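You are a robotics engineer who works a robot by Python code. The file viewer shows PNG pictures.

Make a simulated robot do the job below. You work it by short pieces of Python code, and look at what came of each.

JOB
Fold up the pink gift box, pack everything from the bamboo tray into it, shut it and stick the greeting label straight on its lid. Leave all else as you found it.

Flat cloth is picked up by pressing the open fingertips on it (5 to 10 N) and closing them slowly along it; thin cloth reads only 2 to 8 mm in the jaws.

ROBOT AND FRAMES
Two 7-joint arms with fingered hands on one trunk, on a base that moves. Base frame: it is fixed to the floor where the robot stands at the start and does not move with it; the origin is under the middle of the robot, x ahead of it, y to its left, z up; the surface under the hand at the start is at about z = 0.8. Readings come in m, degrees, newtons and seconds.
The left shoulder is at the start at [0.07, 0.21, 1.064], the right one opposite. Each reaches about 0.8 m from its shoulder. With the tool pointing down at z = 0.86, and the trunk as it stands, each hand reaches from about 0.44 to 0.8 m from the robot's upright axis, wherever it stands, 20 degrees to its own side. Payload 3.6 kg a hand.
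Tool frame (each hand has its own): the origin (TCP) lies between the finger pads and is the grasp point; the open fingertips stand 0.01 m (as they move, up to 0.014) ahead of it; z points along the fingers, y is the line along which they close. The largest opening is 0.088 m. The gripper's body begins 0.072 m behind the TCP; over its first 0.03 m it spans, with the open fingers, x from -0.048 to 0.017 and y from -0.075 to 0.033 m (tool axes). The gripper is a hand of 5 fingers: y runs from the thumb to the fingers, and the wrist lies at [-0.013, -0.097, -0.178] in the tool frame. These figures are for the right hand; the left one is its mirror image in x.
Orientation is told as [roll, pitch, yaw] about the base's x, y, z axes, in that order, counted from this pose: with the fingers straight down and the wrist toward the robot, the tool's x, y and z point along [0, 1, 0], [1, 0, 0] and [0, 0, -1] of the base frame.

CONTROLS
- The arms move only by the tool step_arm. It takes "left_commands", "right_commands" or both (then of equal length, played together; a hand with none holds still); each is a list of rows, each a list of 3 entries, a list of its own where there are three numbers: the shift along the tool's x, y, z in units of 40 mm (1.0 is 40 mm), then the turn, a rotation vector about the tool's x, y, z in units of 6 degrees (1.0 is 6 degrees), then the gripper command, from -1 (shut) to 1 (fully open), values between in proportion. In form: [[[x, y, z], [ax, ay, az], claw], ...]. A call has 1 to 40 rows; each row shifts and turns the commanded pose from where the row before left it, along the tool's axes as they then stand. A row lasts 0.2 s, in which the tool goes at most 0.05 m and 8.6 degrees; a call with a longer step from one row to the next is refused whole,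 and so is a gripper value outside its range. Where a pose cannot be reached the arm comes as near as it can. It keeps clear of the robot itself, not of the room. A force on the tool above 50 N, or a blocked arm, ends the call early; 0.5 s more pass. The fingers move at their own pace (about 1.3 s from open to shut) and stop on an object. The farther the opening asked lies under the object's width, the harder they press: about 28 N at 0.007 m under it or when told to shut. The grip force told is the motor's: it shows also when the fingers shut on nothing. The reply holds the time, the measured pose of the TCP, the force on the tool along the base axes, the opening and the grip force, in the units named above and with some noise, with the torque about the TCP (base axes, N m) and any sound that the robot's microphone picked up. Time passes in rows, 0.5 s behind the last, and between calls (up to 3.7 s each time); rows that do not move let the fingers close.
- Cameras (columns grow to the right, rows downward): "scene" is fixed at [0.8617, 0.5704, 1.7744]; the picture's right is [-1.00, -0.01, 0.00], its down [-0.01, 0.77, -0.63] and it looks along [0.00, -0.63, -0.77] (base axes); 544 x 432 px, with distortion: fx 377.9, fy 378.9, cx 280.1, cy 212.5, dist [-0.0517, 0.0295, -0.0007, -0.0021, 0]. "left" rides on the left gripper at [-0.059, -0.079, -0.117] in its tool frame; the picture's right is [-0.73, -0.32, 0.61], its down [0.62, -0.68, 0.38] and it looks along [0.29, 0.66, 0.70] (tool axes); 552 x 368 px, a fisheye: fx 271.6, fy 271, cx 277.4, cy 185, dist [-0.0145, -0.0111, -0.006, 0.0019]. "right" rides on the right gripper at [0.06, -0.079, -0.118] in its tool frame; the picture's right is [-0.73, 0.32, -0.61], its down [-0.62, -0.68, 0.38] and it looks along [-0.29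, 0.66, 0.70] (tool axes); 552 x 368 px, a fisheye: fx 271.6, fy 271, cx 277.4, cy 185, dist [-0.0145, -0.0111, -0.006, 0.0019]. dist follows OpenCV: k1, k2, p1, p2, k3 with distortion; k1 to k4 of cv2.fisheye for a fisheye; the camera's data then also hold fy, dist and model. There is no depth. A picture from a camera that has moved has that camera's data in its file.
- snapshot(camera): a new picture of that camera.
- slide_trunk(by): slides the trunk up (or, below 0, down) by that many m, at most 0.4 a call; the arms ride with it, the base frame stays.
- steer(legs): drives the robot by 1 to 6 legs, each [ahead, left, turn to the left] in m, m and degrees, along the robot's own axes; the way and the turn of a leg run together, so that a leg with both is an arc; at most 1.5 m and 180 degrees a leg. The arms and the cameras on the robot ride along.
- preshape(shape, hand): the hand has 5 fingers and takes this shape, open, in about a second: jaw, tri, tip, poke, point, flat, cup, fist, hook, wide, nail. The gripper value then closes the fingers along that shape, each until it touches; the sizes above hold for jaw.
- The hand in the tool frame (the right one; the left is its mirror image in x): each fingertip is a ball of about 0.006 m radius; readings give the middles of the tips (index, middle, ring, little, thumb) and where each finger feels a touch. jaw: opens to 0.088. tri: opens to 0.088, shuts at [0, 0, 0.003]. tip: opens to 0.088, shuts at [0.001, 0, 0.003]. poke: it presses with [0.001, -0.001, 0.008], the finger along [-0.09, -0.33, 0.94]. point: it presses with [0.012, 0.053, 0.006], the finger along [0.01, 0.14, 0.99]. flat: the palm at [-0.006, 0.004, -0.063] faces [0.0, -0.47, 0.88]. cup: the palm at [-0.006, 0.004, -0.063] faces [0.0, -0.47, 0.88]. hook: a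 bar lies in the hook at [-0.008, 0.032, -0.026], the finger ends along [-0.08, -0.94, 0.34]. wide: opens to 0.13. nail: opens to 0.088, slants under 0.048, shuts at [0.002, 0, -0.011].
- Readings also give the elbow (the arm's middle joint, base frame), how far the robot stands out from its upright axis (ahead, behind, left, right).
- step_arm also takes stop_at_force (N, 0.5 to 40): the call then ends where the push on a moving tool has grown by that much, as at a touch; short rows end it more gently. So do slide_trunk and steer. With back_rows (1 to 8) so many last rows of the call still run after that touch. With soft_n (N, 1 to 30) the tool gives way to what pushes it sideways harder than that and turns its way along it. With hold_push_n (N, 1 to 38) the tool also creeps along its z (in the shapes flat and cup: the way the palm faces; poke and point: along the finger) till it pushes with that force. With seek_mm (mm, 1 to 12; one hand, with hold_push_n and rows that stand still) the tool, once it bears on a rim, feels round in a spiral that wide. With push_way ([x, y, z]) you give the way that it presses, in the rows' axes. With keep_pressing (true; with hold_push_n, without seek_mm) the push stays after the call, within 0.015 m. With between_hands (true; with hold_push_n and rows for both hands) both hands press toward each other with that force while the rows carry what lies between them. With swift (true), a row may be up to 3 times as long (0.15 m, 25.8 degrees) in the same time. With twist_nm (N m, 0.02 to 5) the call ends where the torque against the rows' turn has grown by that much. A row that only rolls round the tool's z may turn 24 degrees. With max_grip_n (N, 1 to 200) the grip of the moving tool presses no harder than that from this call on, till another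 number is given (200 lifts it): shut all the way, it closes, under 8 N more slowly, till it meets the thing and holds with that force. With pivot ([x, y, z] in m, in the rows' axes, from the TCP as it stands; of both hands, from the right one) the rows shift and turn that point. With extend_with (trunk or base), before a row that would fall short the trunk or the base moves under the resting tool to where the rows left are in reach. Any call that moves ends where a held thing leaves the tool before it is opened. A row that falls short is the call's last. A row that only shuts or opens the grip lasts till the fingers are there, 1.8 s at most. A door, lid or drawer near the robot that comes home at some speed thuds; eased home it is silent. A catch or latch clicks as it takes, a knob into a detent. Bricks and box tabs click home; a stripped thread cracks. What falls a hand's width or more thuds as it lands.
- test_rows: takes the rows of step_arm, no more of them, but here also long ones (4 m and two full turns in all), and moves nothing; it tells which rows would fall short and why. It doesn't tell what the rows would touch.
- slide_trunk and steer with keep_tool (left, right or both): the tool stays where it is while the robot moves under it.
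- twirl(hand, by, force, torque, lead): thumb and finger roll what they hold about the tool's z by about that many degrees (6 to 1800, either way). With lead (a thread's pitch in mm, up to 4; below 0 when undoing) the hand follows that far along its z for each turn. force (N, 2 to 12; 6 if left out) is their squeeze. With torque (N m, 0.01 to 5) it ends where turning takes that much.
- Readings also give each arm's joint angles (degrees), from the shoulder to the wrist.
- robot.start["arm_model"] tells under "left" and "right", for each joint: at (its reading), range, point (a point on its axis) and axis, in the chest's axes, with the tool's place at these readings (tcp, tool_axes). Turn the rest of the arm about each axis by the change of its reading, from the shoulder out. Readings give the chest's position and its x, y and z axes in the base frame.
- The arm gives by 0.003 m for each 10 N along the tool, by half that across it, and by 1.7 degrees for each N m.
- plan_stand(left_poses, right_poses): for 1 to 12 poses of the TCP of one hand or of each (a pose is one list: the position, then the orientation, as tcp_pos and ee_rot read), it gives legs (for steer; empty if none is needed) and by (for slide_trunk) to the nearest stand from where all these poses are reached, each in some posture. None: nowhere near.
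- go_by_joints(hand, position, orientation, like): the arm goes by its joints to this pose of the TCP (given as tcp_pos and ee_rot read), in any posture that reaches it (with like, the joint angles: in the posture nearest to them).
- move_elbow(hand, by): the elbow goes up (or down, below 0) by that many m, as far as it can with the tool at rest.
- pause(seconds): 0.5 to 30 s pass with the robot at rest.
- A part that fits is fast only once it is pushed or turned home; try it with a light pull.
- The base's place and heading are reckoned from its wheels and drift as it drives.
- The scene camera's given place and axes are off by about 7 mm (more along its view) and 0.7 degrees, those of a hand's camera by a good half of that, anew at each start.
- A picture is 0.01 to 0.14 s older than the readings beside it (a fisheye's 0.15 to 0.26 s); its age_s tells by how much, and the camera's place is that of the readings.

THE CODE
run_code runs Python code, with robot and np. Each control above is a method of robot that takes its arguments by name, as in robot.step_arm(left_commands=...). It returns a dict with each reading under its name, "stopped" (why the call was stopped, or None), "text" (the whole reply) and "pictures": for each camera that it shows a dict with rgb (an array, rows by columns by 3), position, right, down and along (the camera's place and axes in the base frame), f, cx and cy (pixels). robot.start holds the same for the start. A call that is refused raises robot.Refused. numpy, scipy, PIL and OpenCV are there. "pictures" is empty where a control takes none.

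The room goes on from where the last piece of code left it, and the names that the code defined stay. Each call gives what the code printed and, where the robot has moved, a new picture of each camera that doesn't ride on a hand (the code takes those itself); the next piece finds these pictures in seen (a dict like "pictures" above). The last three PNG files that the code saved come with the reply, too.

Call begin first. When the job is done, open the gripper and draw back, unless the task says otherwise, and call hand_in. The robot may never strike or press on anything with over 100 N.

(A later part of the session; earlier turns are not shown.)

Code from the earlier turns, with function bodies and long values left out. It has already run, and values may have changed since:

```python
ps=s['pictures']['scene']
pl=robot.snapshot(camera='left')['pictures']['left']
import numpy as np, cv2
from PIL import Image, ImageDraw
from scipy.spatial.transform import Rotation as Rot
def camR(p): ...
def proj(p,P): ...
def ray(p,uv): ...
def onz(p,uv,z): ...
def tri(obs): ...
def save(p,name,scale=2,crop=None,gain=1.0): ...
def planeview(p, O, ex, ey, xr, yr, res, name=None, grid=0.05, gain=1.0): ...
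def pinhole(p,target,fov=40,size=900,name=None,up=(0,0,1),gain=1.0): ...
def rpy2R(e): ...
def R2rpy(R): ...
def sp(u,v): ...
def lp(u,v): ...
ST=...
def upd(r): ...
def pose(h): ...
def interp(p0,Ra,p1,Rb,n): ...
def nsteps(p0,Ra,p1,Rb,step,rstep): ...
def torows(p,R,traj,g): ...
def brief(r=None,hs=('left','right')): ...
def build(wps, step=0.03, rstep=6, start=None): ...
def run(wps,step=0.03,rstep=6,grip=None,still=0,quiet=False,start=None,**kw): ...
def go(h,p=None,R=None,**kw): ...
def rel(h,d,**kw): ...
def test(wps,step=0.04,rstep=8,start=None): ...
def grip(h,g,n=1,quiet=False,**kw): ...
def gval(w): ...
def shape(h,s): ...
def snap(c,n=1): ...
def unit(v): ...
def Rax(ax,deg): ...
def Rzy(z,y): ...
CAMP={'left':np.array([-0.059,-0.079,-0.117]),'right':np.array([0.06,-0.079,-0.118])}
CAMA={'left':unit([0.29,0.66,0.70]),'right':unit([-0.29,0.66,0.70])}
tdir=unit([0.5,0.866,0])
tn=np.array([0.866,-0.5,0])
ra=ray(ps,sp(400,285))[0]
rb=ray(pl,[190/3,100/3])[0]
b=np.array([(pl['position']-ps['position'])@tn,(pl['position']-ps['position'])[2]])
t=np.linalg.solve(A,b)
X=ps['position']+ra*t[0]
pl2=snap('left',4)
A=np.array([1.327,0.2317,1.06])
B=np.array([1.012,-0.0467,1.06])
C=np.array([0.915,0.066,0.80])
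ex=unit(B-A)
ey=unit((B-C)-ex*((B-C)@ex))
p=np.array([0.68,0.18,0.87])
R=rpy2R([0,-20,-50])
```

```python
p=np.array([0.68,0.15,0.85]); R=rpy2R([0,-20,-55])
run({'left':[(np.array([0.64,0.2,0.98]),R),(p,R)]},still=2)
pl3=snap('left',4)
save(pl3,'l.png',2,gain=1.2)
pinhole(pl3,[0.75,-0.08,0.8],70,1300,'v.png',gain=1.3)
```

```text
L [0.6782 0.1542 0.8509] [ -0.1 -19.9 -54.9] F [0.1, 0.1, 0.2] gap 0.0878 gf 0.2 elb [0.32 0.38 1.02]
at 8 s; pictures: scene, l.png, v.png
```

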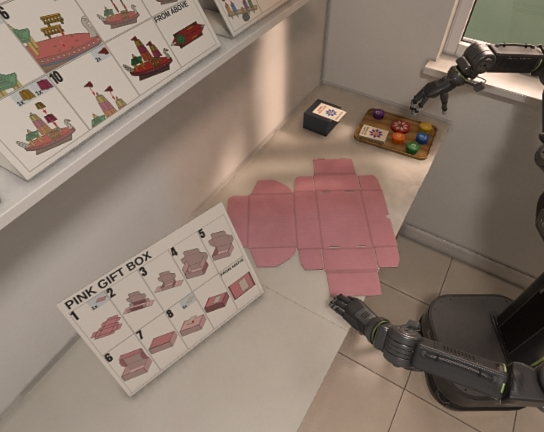

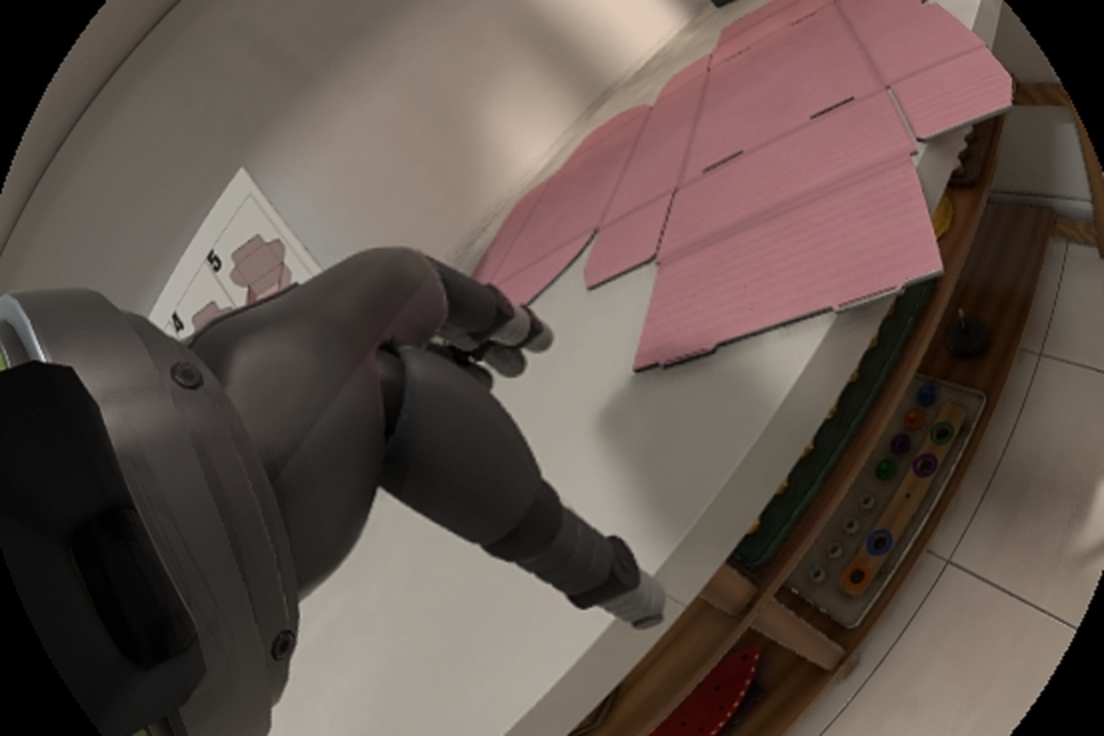

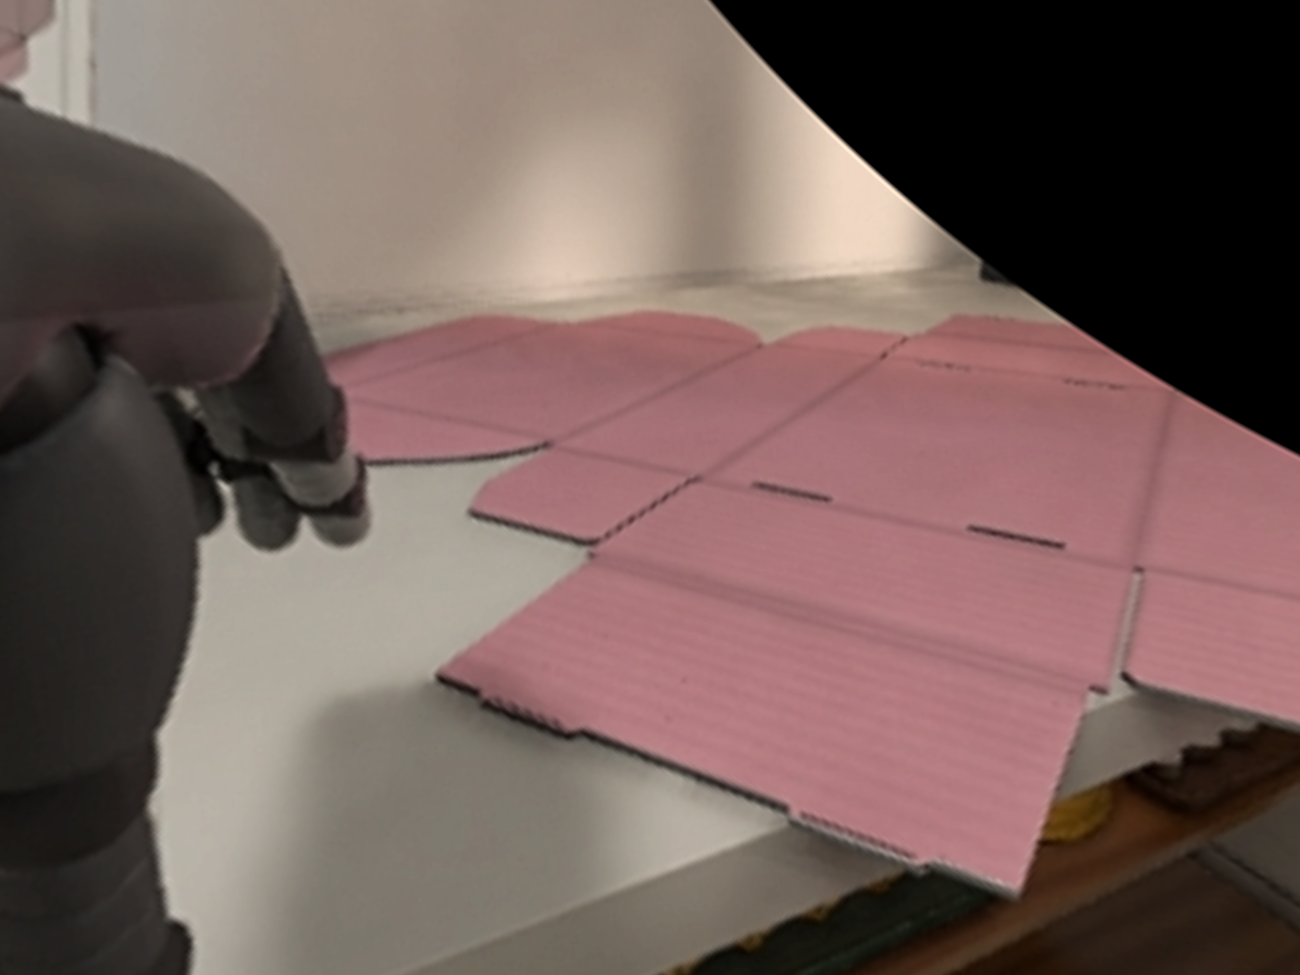

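```python
run({'left':[(np.array([0.62,0.2,1.0]),rpy2R([0,-20,-40])),(np.array([0.52,0.2,1.08]),rpy2R([0,-20,-20]))],
     'right':[(np.array([0.45,-0.33,1.08]),rpy2R([0,-10,10])),(np.array([0.52,-0.2,1.08]),rpy2R([0,-20,20]))]},still=1)
print(ST['stands out'])
r=upd(robot.steer(legs=[[0.14,0.10,0],[0,0,-30.2]])); print(r['text'])
```

```text
L [0.5229 0.1966 1.0791] [  0.2 -20.3 -20. ] F [0.4, 0.2, 1.4] gap 0.0878 gf 0.1 elb [0.19 0.48 1.16]
  R [ 0.5218 -0.1993  1.0793] [  0.1 -19.9  20.2] F [0.1, -1.1, 0.2] gap 0.0878 gf 0.0 elb [ 0.14 -0.42  1.27]
[0.583, 0.267, 0.548, 0.502]
time: 14.4
left_tcp_pos: [0.6919, 0.0106, 1.0785]
left_ee_rot: [0.2, -19.8, -49.9]
left_wrist_force: [-0.4, -0.2, 0.5]
left_moment: [0.0, 0.0, -0.02]
left_finger_gap: 0.0878
left_grip_force: 0.0
left_shape: jaw
left_fingertips: [[-0.005, 0.0489, 0.0021], [0.0092, 0.0505, 0.0024], [0.0234, 0.0503, 0.0004], [0.0356, 0.0477, -0.016], [0.0002, -0.0498, 0.0013]]
left_joint angles: [128.3, 65.5, -104.7, 120.2, 77.5, -54.2, 43.7]
left_elbow: [0.5479, 0.416, 1.1534]
right_tcp_pos: [0.4955, -0.333, 1.0785]
right_ee_rot: [0.1, -19.8, -9.7]
right_wrist_force: [0.2, 0.1, -0.3]
right_moment: [0.05, -0.01, 0.03]
right_finger_gap: 0.0878
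right_grip_force: 0.0
right_shape: jaw
right_fingertips: [[0.005, 0.049, 0.0016], [-0.0095, 0.0498, 0.0028], [-0.0231, 0.0501, 0.0001], [-0.0362, 0.0482, -0.0155], [0.0002, -0.0497, 0.0009]]
right_joint angles: [-12.4, 133.8, 23.3, 119.9, 90.9, -24.0, 47.3]
right_elbow: [0.0573, -0.3409, 1.275]
trunk travel left (down, up): [-0.601, 0.339]
robot x, y, heading: [0.1396, 0.1014, -29.8]
stands out: [0.583, 0.267, 0.546, 0.503]
chest position: [0.1438, 0.0969, 1.0646]
chest axes: [[0.8676, -0.4973, -0.002], [0.4973, 0.8676, 0.0008], [0.0014, -0.0017, 1.0]]
at 14 s; pictures: scene
```

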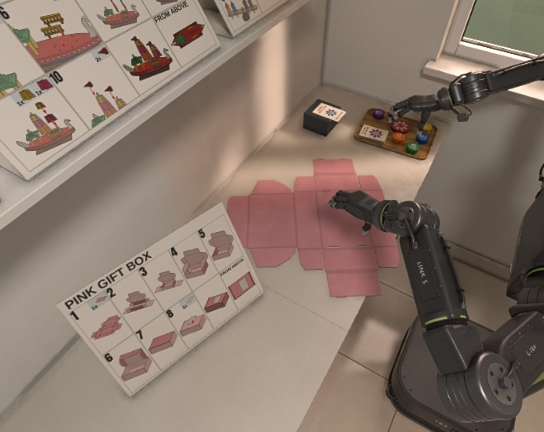

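```python
open('mot2.py','w').write('''
WR=Rax([0,0,1],30.0)   # base -> table frame
def toW(p):
    q=dict(p)
    for k in('position','right','down','along'): q[k]=WR@np.array(p[k],float)
    return q
def pose(h): return WR@np.array(ST[h+'_tcp_pos'],float), WR@rpy2R(ST[h+'_ee_rot'])
def force(h): return WR@np.array(ST[h+'_wrist_force'],float)
def tips(h):
    p,R=pose(h); return p+np.array(ST[h+'_fingertips'])@R.T
def brief(r=None,hs=('left','right')):
    r=r or ST
    for h in hs:
        p,R=pose(h)
        print(' ',h[0].upper(),p,np.round(R2rpy(R),1),'F',np.round(force(h),1),'gap',ST[h+'_finger_gap'],'gf',ST[h+'_grip_force'],'elb',np.round(WR@np.array(ST[h+'_elbow']),2))
    known=('time','left_','right_','trunk','robot x','stands','chest','at ')
    ex=[l for l in r.get('text','').split(chr(10)) if l and (not l.startswith(known) or 'touch' in l or 'mean' in l)]
    if r.get('stopped'): print('  STOPPED:',r['stopped'])
    for l in ex: print('  *',l)
def snap(c,n=1):
    ps=[robot.snapshot(camera=c)['pictures'][c] for i in range(n)]
    p=toW(ps[-1])
    if n>1: p['rgb']=np.mean([q['rgb'].astype(float) for q in ps],0).round().astype(np.uint8)
    return p
def byjoints(h,p,R,like=None):
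    kw={} if like is None else {'like':list(map(float,like))}
    r=upd(robot.go_by_joints(hand=h,position=(WR.T@np.array(p,float)).tolist(),orientation=R2rpy(WR.T@R).tolist(),**kw)); brief(r,[h]); return r
def top(p,name,xr=(0.35,1.12),yr=(-0.25,0.55),z=0.8,res=0.0007,gain=1.2,grid=0.05):
    # picture up = +x, right = -y ; labels along the top are -y
    return planeview(p,[0,0,z],[0,-1,0],[1,0,0],(-yr[1],-yr[0]),xr,res,name,grid=grid,gain=gain)
def sheet(ims,name,cols=2):
    w=max(i.width for i in ims); h=max(i.height for i in ims); n=(len(ims)+cols-1)//cols
    S=Image.new('RGB',(w*cols,h*n))
    for k,i in enumerate(ims): S.paste(i,((k%cols)*w,(k//cols)*h))
    S.save(name); return S
''')
exec(open('mot2.py').read())
brief()
# left hand shown sideways to the scene camera and the right camera
run({'left':[([0.52,0.25,1.15],rpy2R([0,-40,-10]))],'right':[([0.52,0.02,1.12],rpy2R([0,-35,50]))]},still=2)
pr=snap('right'); save(pr,'r.png',2,gain=1.3)
```

```text
L [0.5939 0.3551 1.0785] [  0.2 -19.8 -19.9] F [-0.2 -0.4  0.5] gap 0.0878 gf 0.0 elb [0.27 0.63 1.15]
  R [ 0.5956 -0.0406  1.0785] [  0.1 -19.8  20.3] F [ 0.1  0.2 -0.3] gap 0.0878 gf 0.0 elb [ 0.22 -0.27  1.27]
  L [0.5203 0.2514 1.1502] [ -0.2 -40.1  -9.9] F [-0.2 -0.   0. ] gap 0.0878 gf 0.1 elb [0.29 0.58 1.23]
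  R [0.5181 0.0199 1.1217] [ -0.2 -35.   50.1] F [ 0.2 -0.2 -0.1] gap 0.0878 gf 0.2 elb [ 0.21 -0.34  1.17]
  * left_mean force: [-0.29, 0.26, 0.33]
  * right_mean force: [0.21, 1.06, 0.59]
  * left joints allow a turn about the tool's z of: [190.0, -90.0]
  * right joints allow a turn about the tool's z of: [0.0, -100.0]
at 16 s; pictures: scene, r.png
```

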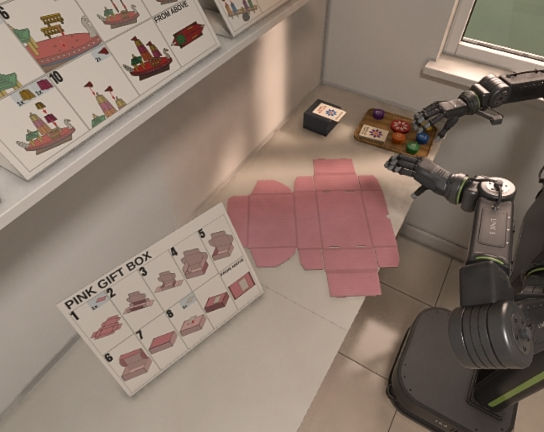

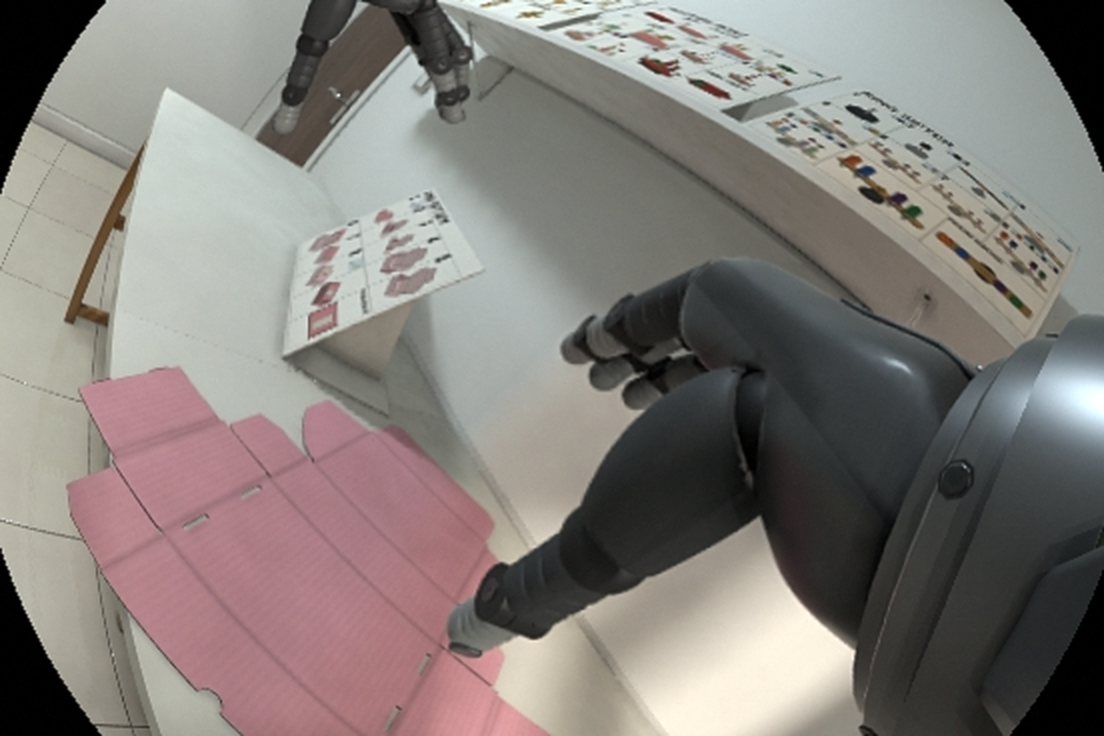

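```python
run({'left':[([0.53,0.2,1.0],rpy2R([0,-20,0]))],'right':[([0.55,0.03,1.10],rpy2R([0,-25,45]))]},still=2)
def sideview(cam,h,x=0.0):
    p,R=pose(h); pic=snap(cam)
    return planeview(pic,p+R[:,0]*x,R[:,1],-R[:,2],(-0.17,0.11),(-0.03,0.23),0.00045,None,grid=0.02,gain=1.8)
ims=[];TIPS={}
for s in ['jaw','point','poke','flat','nail','hook']:
    shape('left',s); upd(robot.pause(seconds=0.5)); TIPS[s]=np.array(ST['left_fingertips']); print(s,ST['left_fingertips']); ims.append(sideview('right','left'))
sheet(ims[:4],'a.png');sheet(ims[4:],'b.png')
```

```text
L [0.5301 0.1998 1.0027] [  0.1 -20.2  -0.1] F [0.2 0.6 0.3] gap 0.0878 gf 0.0 elb [0.34 0.46 1.28]
  R [0.5523 0.03   1.0997] [  0.3 -25.1  44.9] F [-0.  -0.4  0. ] gap 0.0878 gf 0.1 elb [ 0.23 -0.3   1.23]
  * left_mean force: [0.1, -0.03, -0.19]
  * right_mean force: [0.29, 0.07, -0.2]
  * left joints allow a turn about the tool's z of: [60.0, -120.0]
  * right joints allow a turn about the tool's z of: [10.0, -90.0]
jaw [[-0.005, 0.0489, 0.0021], [0.0092, 0.0505, 0.0024], [0.0234, 0.0503, 0.0004], [0.0356, 0.0477, -0.016], [0.0002, -0.0498, 0.0013]]
point [[-0.0111, 0.0495, 0.0015], [0.0084, -0.0066, -0.0491], [0.0202, -0.008, -0.0513], [0.0307, -0.0082, -0.0559], [-0.0149, 0.0261, -0.0232]]
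poke [[-0.0023, 0.0002, 0.0031], [0.0068, -0.0032, -0.0408], [0.0209, -0.0064, -0.046], [0.0307, -0.0074, -0.0524], [-0.0052, -0.0037, -0.0345]]
flat [[-0.0091, 0.079, -0.0179], [0.0096, 0.0891, -0.0164], [0.0268, 0.0823, -0.02], [0.0455, 0.0623, -0.0295], [-0.034, 0.0487, -0.0399]]
nail [[-0.0004, 0.0486, 0.0016], [0.0074, -0.0034, -0.0389], [0.0214, -0.0064, -0.0458], [0.0297, -0.0068, -0.0511], [0.0, -0.0496, 0.001]]
hook [[-0.0071, 0.0282, -0.0133], [0.0087, 0.0304, -0.0085], [0.0233, 0.0256, -0.0127], [0.0391, 0.018, -0.0249], [-0.0413, 0.0405, -0.0347]]
at 30 s; pictures: scene, a.png, b.png
```

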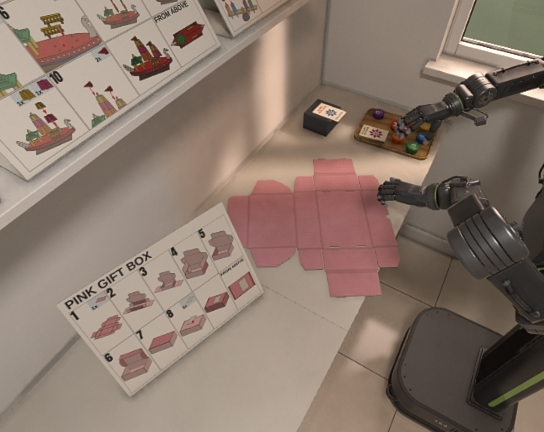

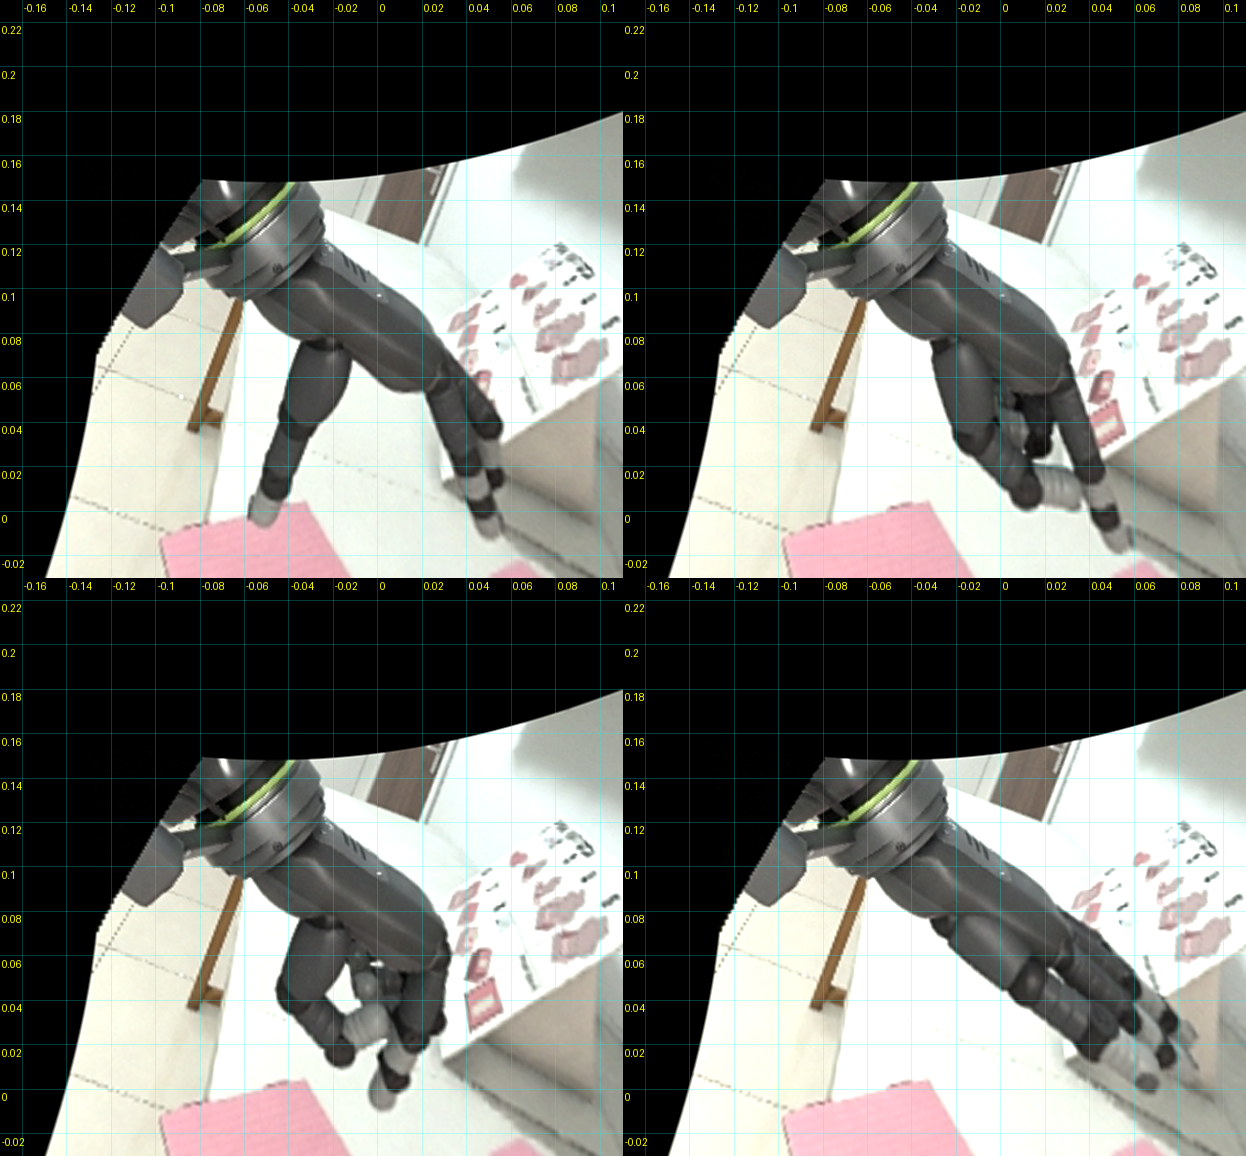

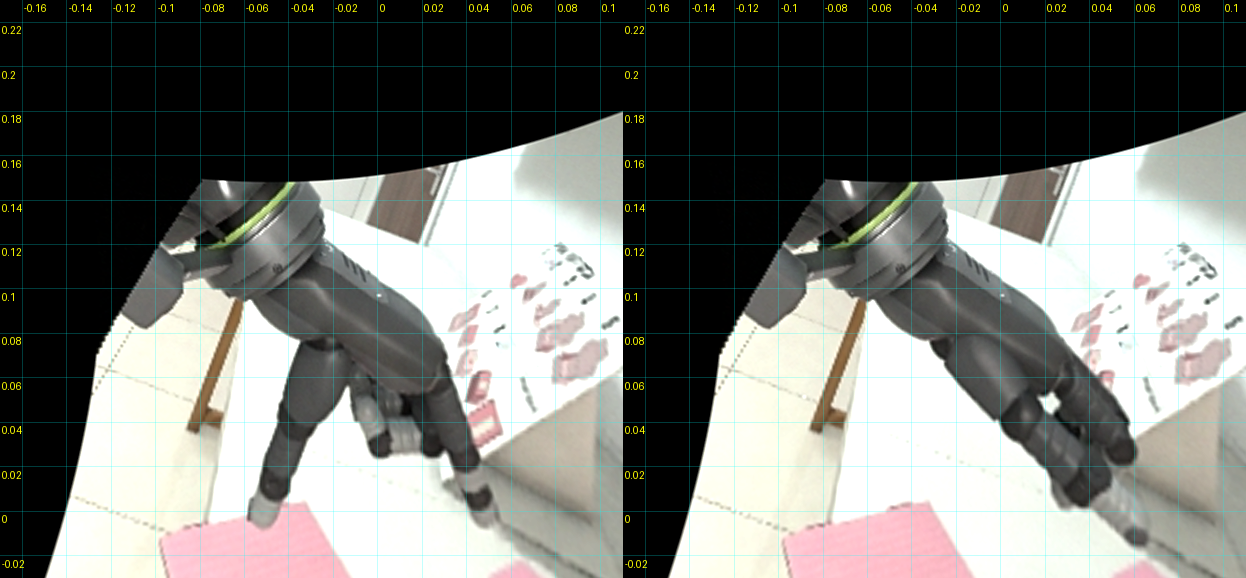

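```python
shape('left','point');shape('right','point')
VIEWS=[]
def grab(c):
    p=snap(c,2); p['tool']=pose(c); p['cam']=c; VIEWS.append(p); return p
home={'left':([0.55,0.40,1.05],rpy2R([0,-20,-20])),'right':([0.55,-0.08,1.05],rpy2R([0,-20,20]))}
run({h:[home[h]] for h in home},still=2,quiet=True); grab('left');grab('right')
for p,e in [([0.62,0.30,0.92],[0,0,-10]),([0.72,0.28,0.92],[0,0,-50]),([0.60,0.22,0.96],[0,0,0]),([0.70,0.36,0.98],[-10,-5,-70])]:
    go('left',p,rpy2R(e),still=2); upd(robot.pause(seconds=0.5)); grab('left')
go('left',*home['left'],quiet=True)
sheet([save(v,'t.png',1.2,gain=1.2) for v in VIEWS],'a.png')
```

```text
L [0.621  0.3012 0.9197] [ 0.4 -0.2 -9.9] F [-0.2  0.5  0.1] gap 0.0806 gf 0.1 elb [0.36 0.56 1.18]
  * left_mean force: [0.27, -0.26, -0.25]
  * right_mean force: [0.07, 0.04, 0.28]
  * left joints allow a turn about the tool's z of: [100.0, -90.0]
  L [0.7187 0.2787 0.9201] [  0.    0.1 -50.3] F [-0.9 -0.3  0.1] gap 0.0806 gf 0.0 elb [0.41 0.51 1.12]
  * left_mean force: [0.24, -0.72, 0.34]
  * right_mean force: [0.04, 0.06, -0.13]
  * left joints allow a turn about the tool's z of: [40.0, -120.0]
  L [0.6006 0.2215 0.9605] [-0.3 -0.3  0. ] F [-0.5 -0.3  0. ] gap 0.0806 gf 0.0 elb [0.37 0.48 1.24]
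  * left_mean force: [-0.43, 0.65, -0.48]
  * right_mean force: [0.36, -0.13, -0.06]
  * left joints allow a turn about the tool's z of: [120.0, -80.0]
  L [0.6985 0.3577 0.9802] [-10.2  -4.9 -69.7] F [ 0.1 -0.5 -0.5] gap 0.0806 gf 0.1 elb [0.41 0.51 1.11]
  * left_mean force: [0.27, 0.27, -0.04]
  * right_mean force: [-0.26, -0.25, 0.09]
  * left joints allow a turn about the tool's z of: [0.0, -130.0]
at 52 s; pictures: scene, t.png, a.png
```

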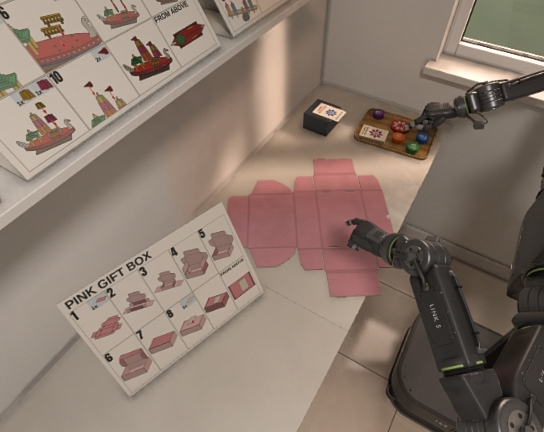

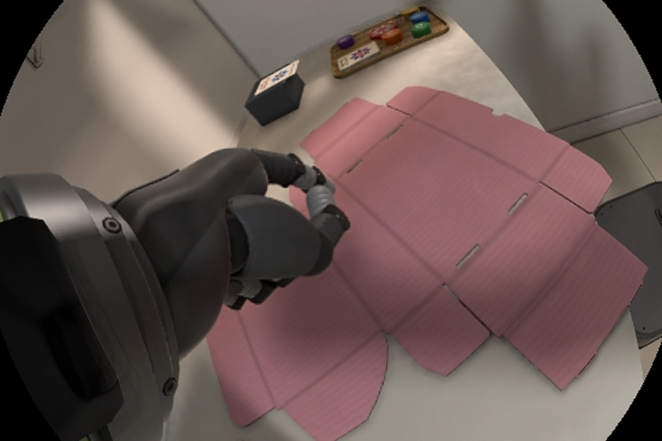

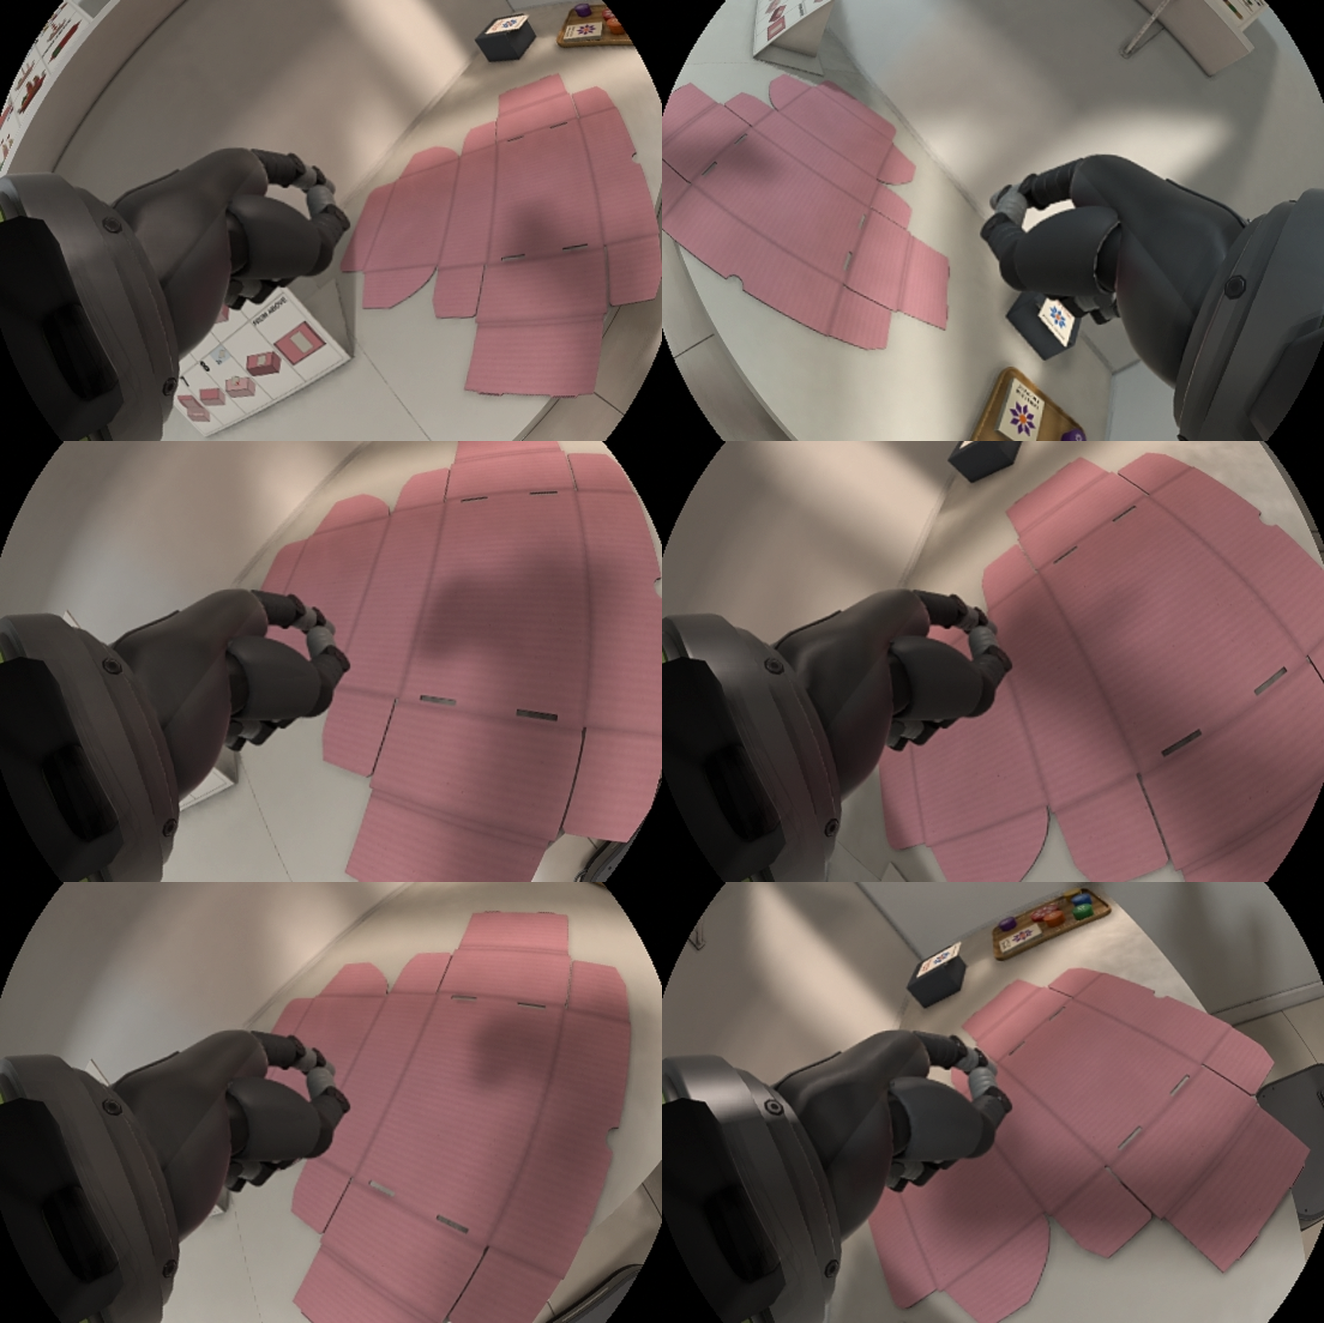

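```python
n0=len(VIEWS)
for p,e in [([0.62,0.02,0.92],[0,0,10]),([0.72,0.04,0.92],[0,0,50]),([0.60,0.12,0.96],[0,0,0]),([0.70,-0.04,0.98],[10,-5,70])]:
    go('right',p,rpy2R(e),still=2); upd(robot.pause(seconds=0.5)); grab('right')
go('right',*home['right'],quiet=True)
sheet([save(v,'t.png',1.2,gain=1.2) for v in VIEWS[n0:]],'a.png')
top(VIEWS[4],'b.png',z=0.803); top(VIEWS[8],'c.png',z=0.803)
```

```text
R [0.62   0.0218 0.9203] [0.2 0.3 9.9] F [-0.   0.2  0.2] gap 0.0 gf 0.1 elb [ 0.36 -0.22  1.21]
  * left_mean force: [-0.28, 0.05, -0.39]
  * right_mean force: [1.57, 0.13, -0.38]
  * right joints allow a turn about the tool's z of: [30.0, -90.0]
  R [0.7007 0.0337 0.9189] [ 0.4  0.  42.5] F [0.5 0.4 0.8] gap 0.0 gf 0.1 elb [ 0.4  -0.2   1.16]
  * right hand out of reach, approached as far as the arm can: row 6 (row 6: joint 1, 2 at its end (1 is at the shoulder); short by 0.006 m and 2.0 degrees)
  * right joints allow a turn about the tool's z of: [20.0, 0.0]
  R [0.6295 0.0928 0.9498] [-0.2 -0.5 13.5] F [-0.2  0.1 -0.1] gap 0.0 gf 0.0 elb [ 0.4  -0.2   1.17]
  * right hand out of reach, approached as far as the arm can: row 6 (row 6: joint 1, 2 at its end (1 is at the shoulder); short by 0.009 m and 3.0 degrees)
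  * right joints allow a turn about the tool's z of: [0.0, -60.0]
  R [ 0.6943 -0.0325  0.9755] [ 9.8 -4.4 65.8] F [ 0.1 -0.5  0.1] gap 0.0 gf 0.0 elb [ 0.39 -0.21  1.16]
  * right hand out of reach, approached as far as the arm can: row 10 (row 10: joint 1, 2 at its end (1 is at the shoulder); short by 0.011 m and 4.0 degrees)
  * right joints allow a turn about the tool's z of: [100.0, 0.0]
at 64 s; pictures: scene, a.png, b.png, c.png
```

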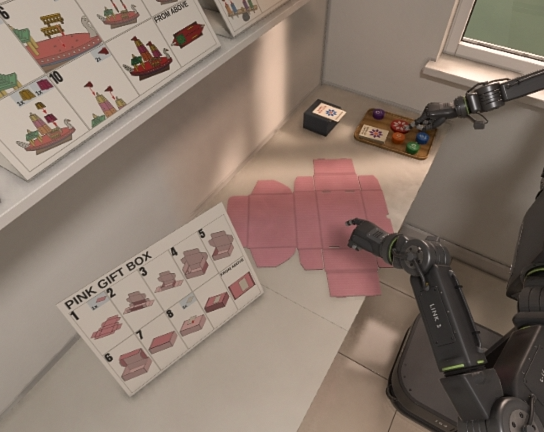

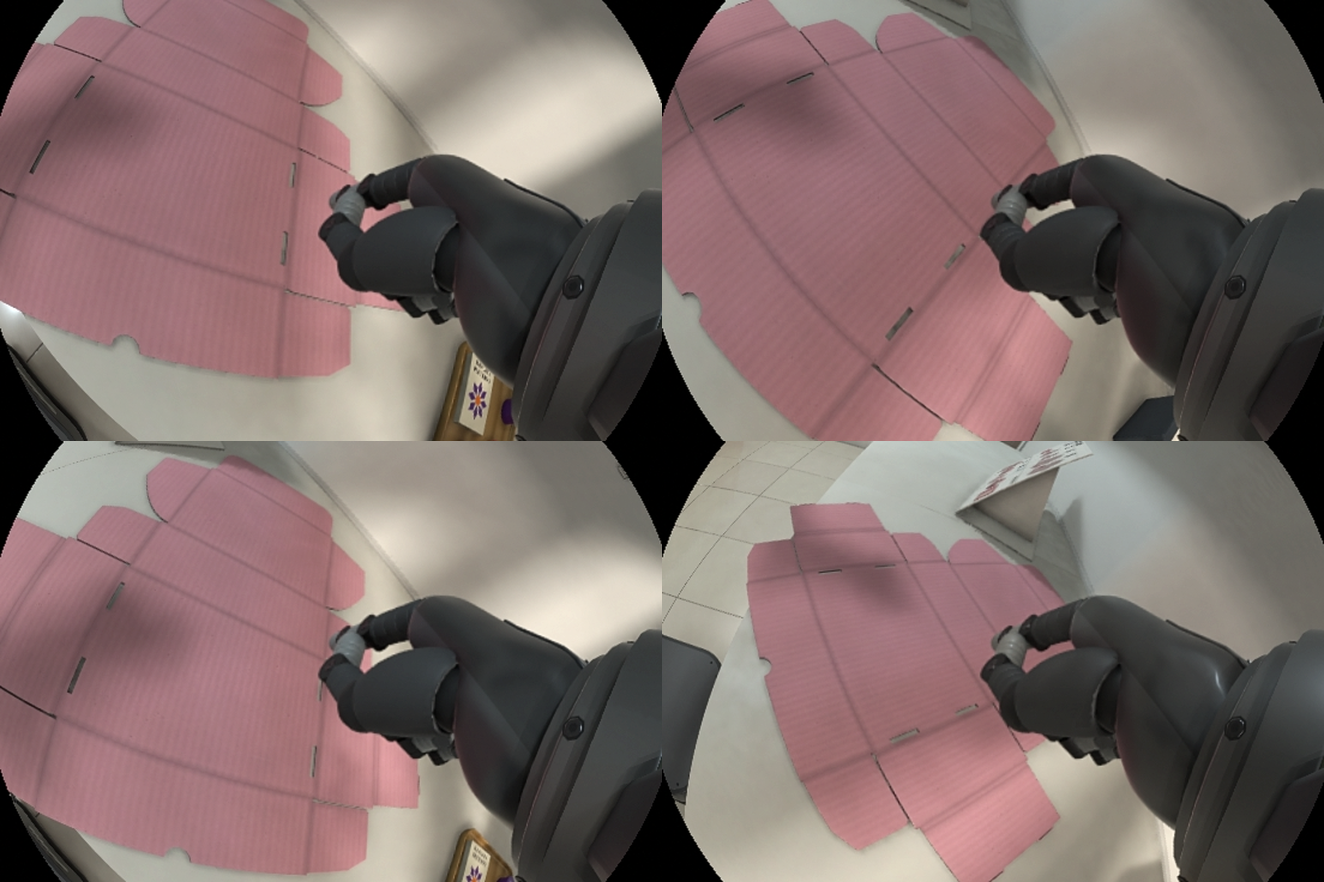

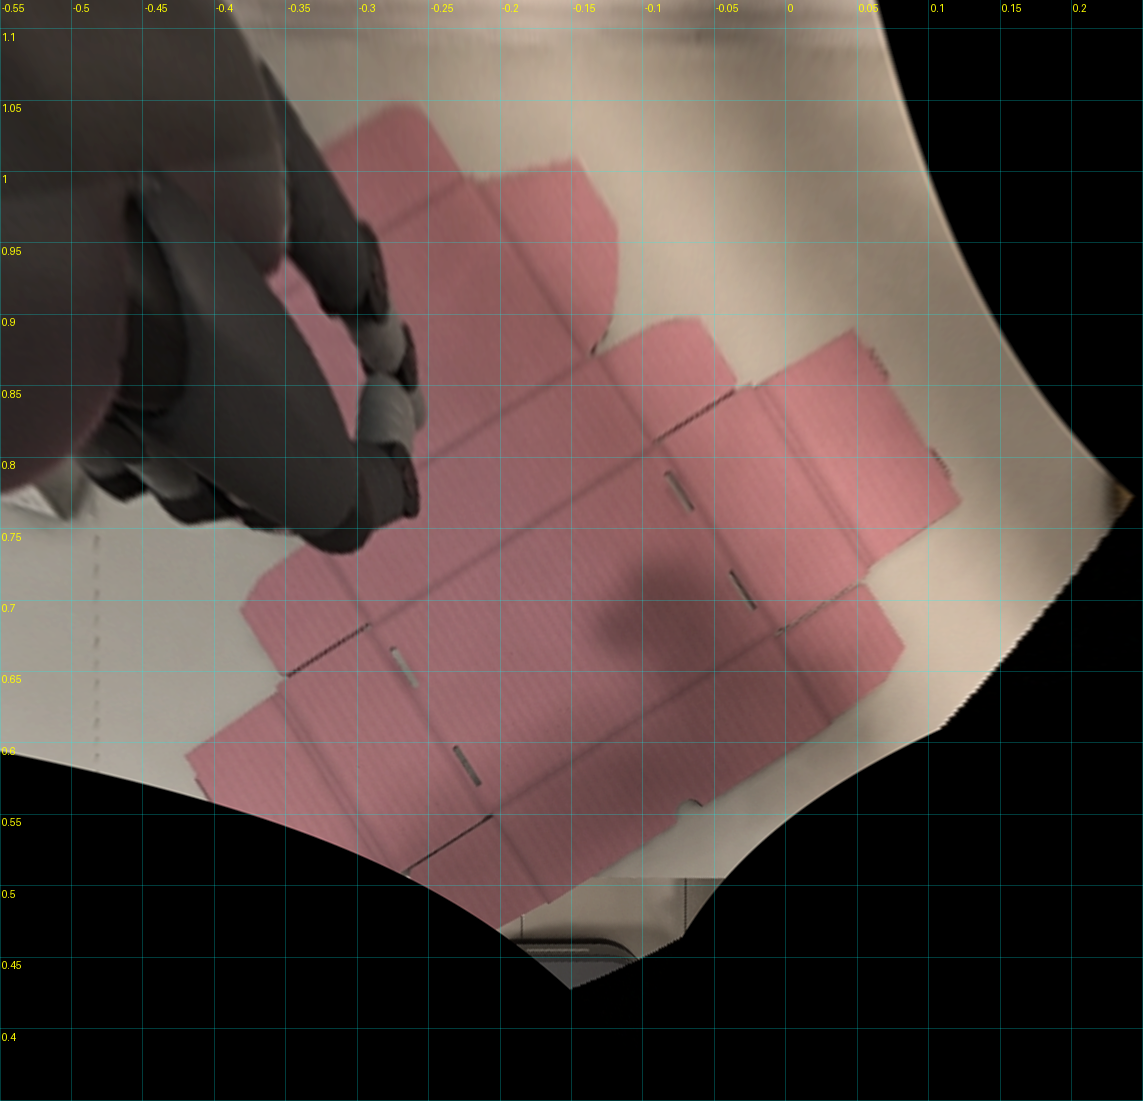

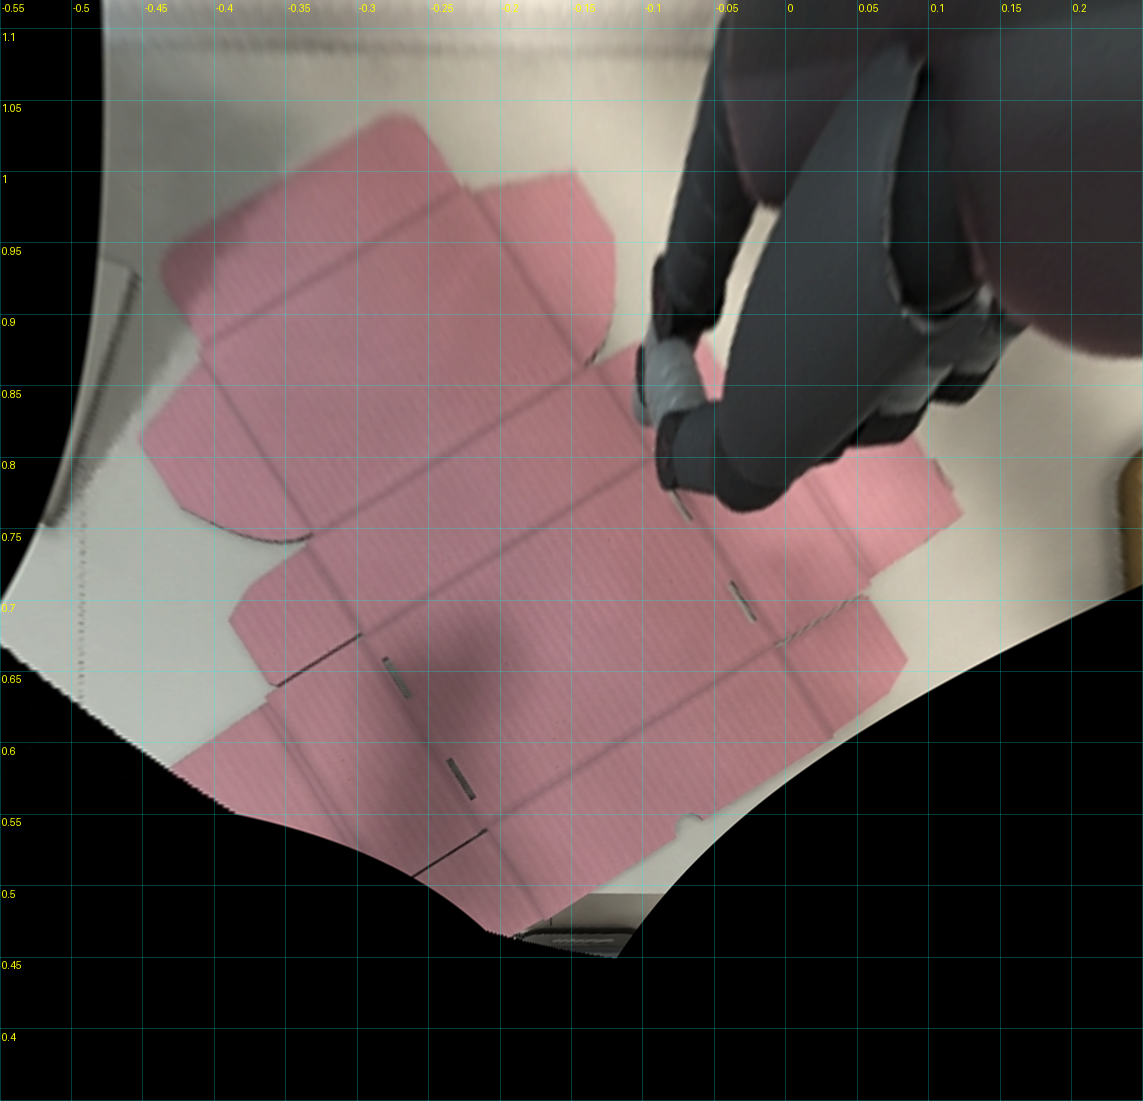

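```python
from scipy.optimize import least_squares
print(ST['left_joint angles'],ST['right_joint angles'])
vs=snap('scene',6); vs['cam']='scene'; ALLV=VIEWS+[vs]
def pix2w(u,v): return np.array([1.12-v*0.0007,0.55-u*0.0007,0.803])
feat=[pix2w(*q) for q in [(404,667),(467,766),(679,491),(743,589),(370,624),(492,816),(655,441),(778,633),(595,356),(690,803),(284,678),(407,872),(737,388),(862,584),(240,609),(905,647),(855,327),(962,500),(580,158),(186,756),(470,178),(700,317)]]
def patch(v,P,h,res=0.0005):
    a=np.array(planeview(v,P,[0,-1,0],[1,0,0],(-h,h),(-h,h),res,grid=0)).astype(np.float32)
    g=a[...,0]*1.0-a[...,1]*0.6; l=a.mean(2)
    out=np.stack([g,l*0.5],-1); out=cv2.GaussianBlur(out,(0,0),1.5)-cv2.GaussianBlur(out,(0,0),10)
    return out,a
obs=[]
for j,P in enumerate(feat):
    T,_=patch(VIEWS[4],P,0.018)
    for i,v in enumerate(ALLV):
        uv=proj(v,P)
        if not(15<uv[0]<v['rgb'].shape[1]-15 and 15<uv[1]<v['rgb'].shape[0]-15): continue
        I,a=patch(v,P,0.036)
        if (a.mean(2)<55).mean()>0.06: continue
        m=cv2.matchTemplate(I,T,cv2.TM_CCOEFF_NORMED); _,mx,_,loc=cv2.minMaxLoc(m)
        if mx<0.6: continue
        c=(I.shape[0]-T.shape[0])/2
        Q=P+np.array([-(loc[1]-c)*0.0005,-(loc[0]-c)*0.0005,0])
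        obs.append((i,j,proj(v,Q)))
print(len(obs),np.bincount([o[0] for o in obs]))
def corr(v,c):
    q=dict(v); Rc=camR(v); q['position']=v['position']+Rc.T@c[:3]
    Rn=(Rc.T@Rot.from_rotvec(c[3:6]).as_matrix()).T
    q['right'],q['down'],q['along']=Rn; return q
ci={'left':0,'right':1,'scene':2}
def res(x):
    cs=x[:18].reshape(3,6); z=x[18]; pts=x[19:19+2*len(feat)].reshape(-1,2); dv=x[19+2*len(feat):].reshape(-1,6)
    V=[corr(v,cs[ci[v['cam']]]+dv[i]) for i,v in enumerate(ALLV)]
    r=[(proj(V[i],np.r_[pts[j],z])-uv)/0.5 for i,j,uv in obs]
    pri=np.r_[cs[:2,:3].ravel()/0.004,cs[:2,3:].ravel()/0.007,cs[2,:3]/0.012,cs[2,3:]/0.015,dv[:,:3].ravel()/0.0003,dv[:,3:].ravel()/0.0017]
    return np.r_[np.concatenate(r),pri]
x0=np.r_[np.zeros(18),0.803,np.array(feat)[:,:2].ravel(),np.zeros(6*len(ALLV))]
sol=least_squares(res,x0,loss='soft_l1',x_scale=0.001,max_nfev=40)
print(sol.x[:18].reshape(3,6),sol.x[18],np.median(np.abs(sol.fun[:2*len(obs)]))*0.5)
```

```text
[133.3, 79.8, -110.8, 129.1, 78.5, -53.5, 37.2] [2.7, 137.8, 0.5, 130.3, 82.9, -10.4, 53.5]
169 [21 21 15 13 20 12 15 11 14 14 13]
[[-0.0021  0.0031 -0.0095 -0.007   0.0033  0.0003]
 [ 0.0002  0.001  -0.0003  0.0051  0.0053 -0.005 ]
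 [ 0.0038  0.0073 -0.0005  0.0066 -0.0004 -0.0078]] 0.8033881987428877 0.1450613441825368
at 64 s; pictures: none, as the robot has not moved
```

```python
CAL={k:sol.x[:18].reshape(3,6)[i].copy() for k,i in ci.items()}
def snap(c,n=1):
    ps=[robot.snapshot(camera=c)['pictures'][c] for i in range(n)]
    p=corr(toW(ps[-1]),CAL[c]); p['cam']=c
    if n>1: p['rgb']=np.mean([q['rgb'].astype(float) for q in ps],0).round().astype(np.uint8)
    return p
dv=sol.x[19+2*len(feat):].reshape(-1,6)
CV=[corr(v,CAL[v['cam']]+dv[i]) for i,v in enumerate(ALLV)]
pts=sol.x[19:19+2*len(feat)].reshape(-1,2)
c=pts[:4].mean(0); ey=unit(np.r_[pts[0]+pts[1]-pts[2]-pts[3],0]); ex=np.cross(ey,[0,0,1]); print(c,np.degrees(np.arctan2(ex[1],ex[0])))
O=np.r_[c,0.8034]
res_=0.0005; xs=np.arange(-0.31,0.31,res_); ys=np.arange(0.41,-0.18,-res_); X,Y=np.meshgrid(xs,ys); P=O-X[...,None]*ey+Y[...,None]*ex
acc=0;ws=0
for v in CV[:-1]:
    uv=proj(v,P).astype(np.float32); a=cv2.remap(v['rgb'],uv[...,0],uv[...,1],cv2.INTER_CUBIC).astype(float)
    m=(v['rgb'].mean(2)>62).astype(np.uint8); m=cv2.morphologyEx(m,cv2.MORPH_CLOSE,np.ones((5,5))); m=cv2.erode(m,np.ones((25,25)),borderValue=0)
    w=cv2.remap(cv2.GaussianBlur(m.astype(np.float32),(0,0),3),uv[...,0],uv[...,1],cv2.INTER_LINEAR)
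    D=np.linalg.norm(P-v['position'],axis=-1); w=w*((v['position'][2]-0.8)/D**3)**4
    acc=acc+a*w[...,None]; ws=ws+w
a=np.clip(acc/np.maximum(ws,1e-9)[...,None]*1.4,0,255).astype(np.uint8)
im=Image.fromarray(a); d=ImageDraw.Draw(im,'RGBA')
for x in np.arange(-0.30,0.31,0.02):
    u=(x+0.31)/res_; d.line([u,0,u,im.height],fill=(0,255,255,45)); d.text((u+2,2),'%.2f'%x,fill=(0,0,255,255))
for y in np.arange(-0.16,0.41,0.02):
    u=(0.41-y)/res_; d.line([0,u,im.width,u],fill=(0,255,255,45)); d.text((2,u+2),'%.2f'%y,fill=(0,0,255,255))
im.save('a.png')
```

```text
[0.6737 0.1492] 32.74232884204482
at 64 s; pictures: a.png
```

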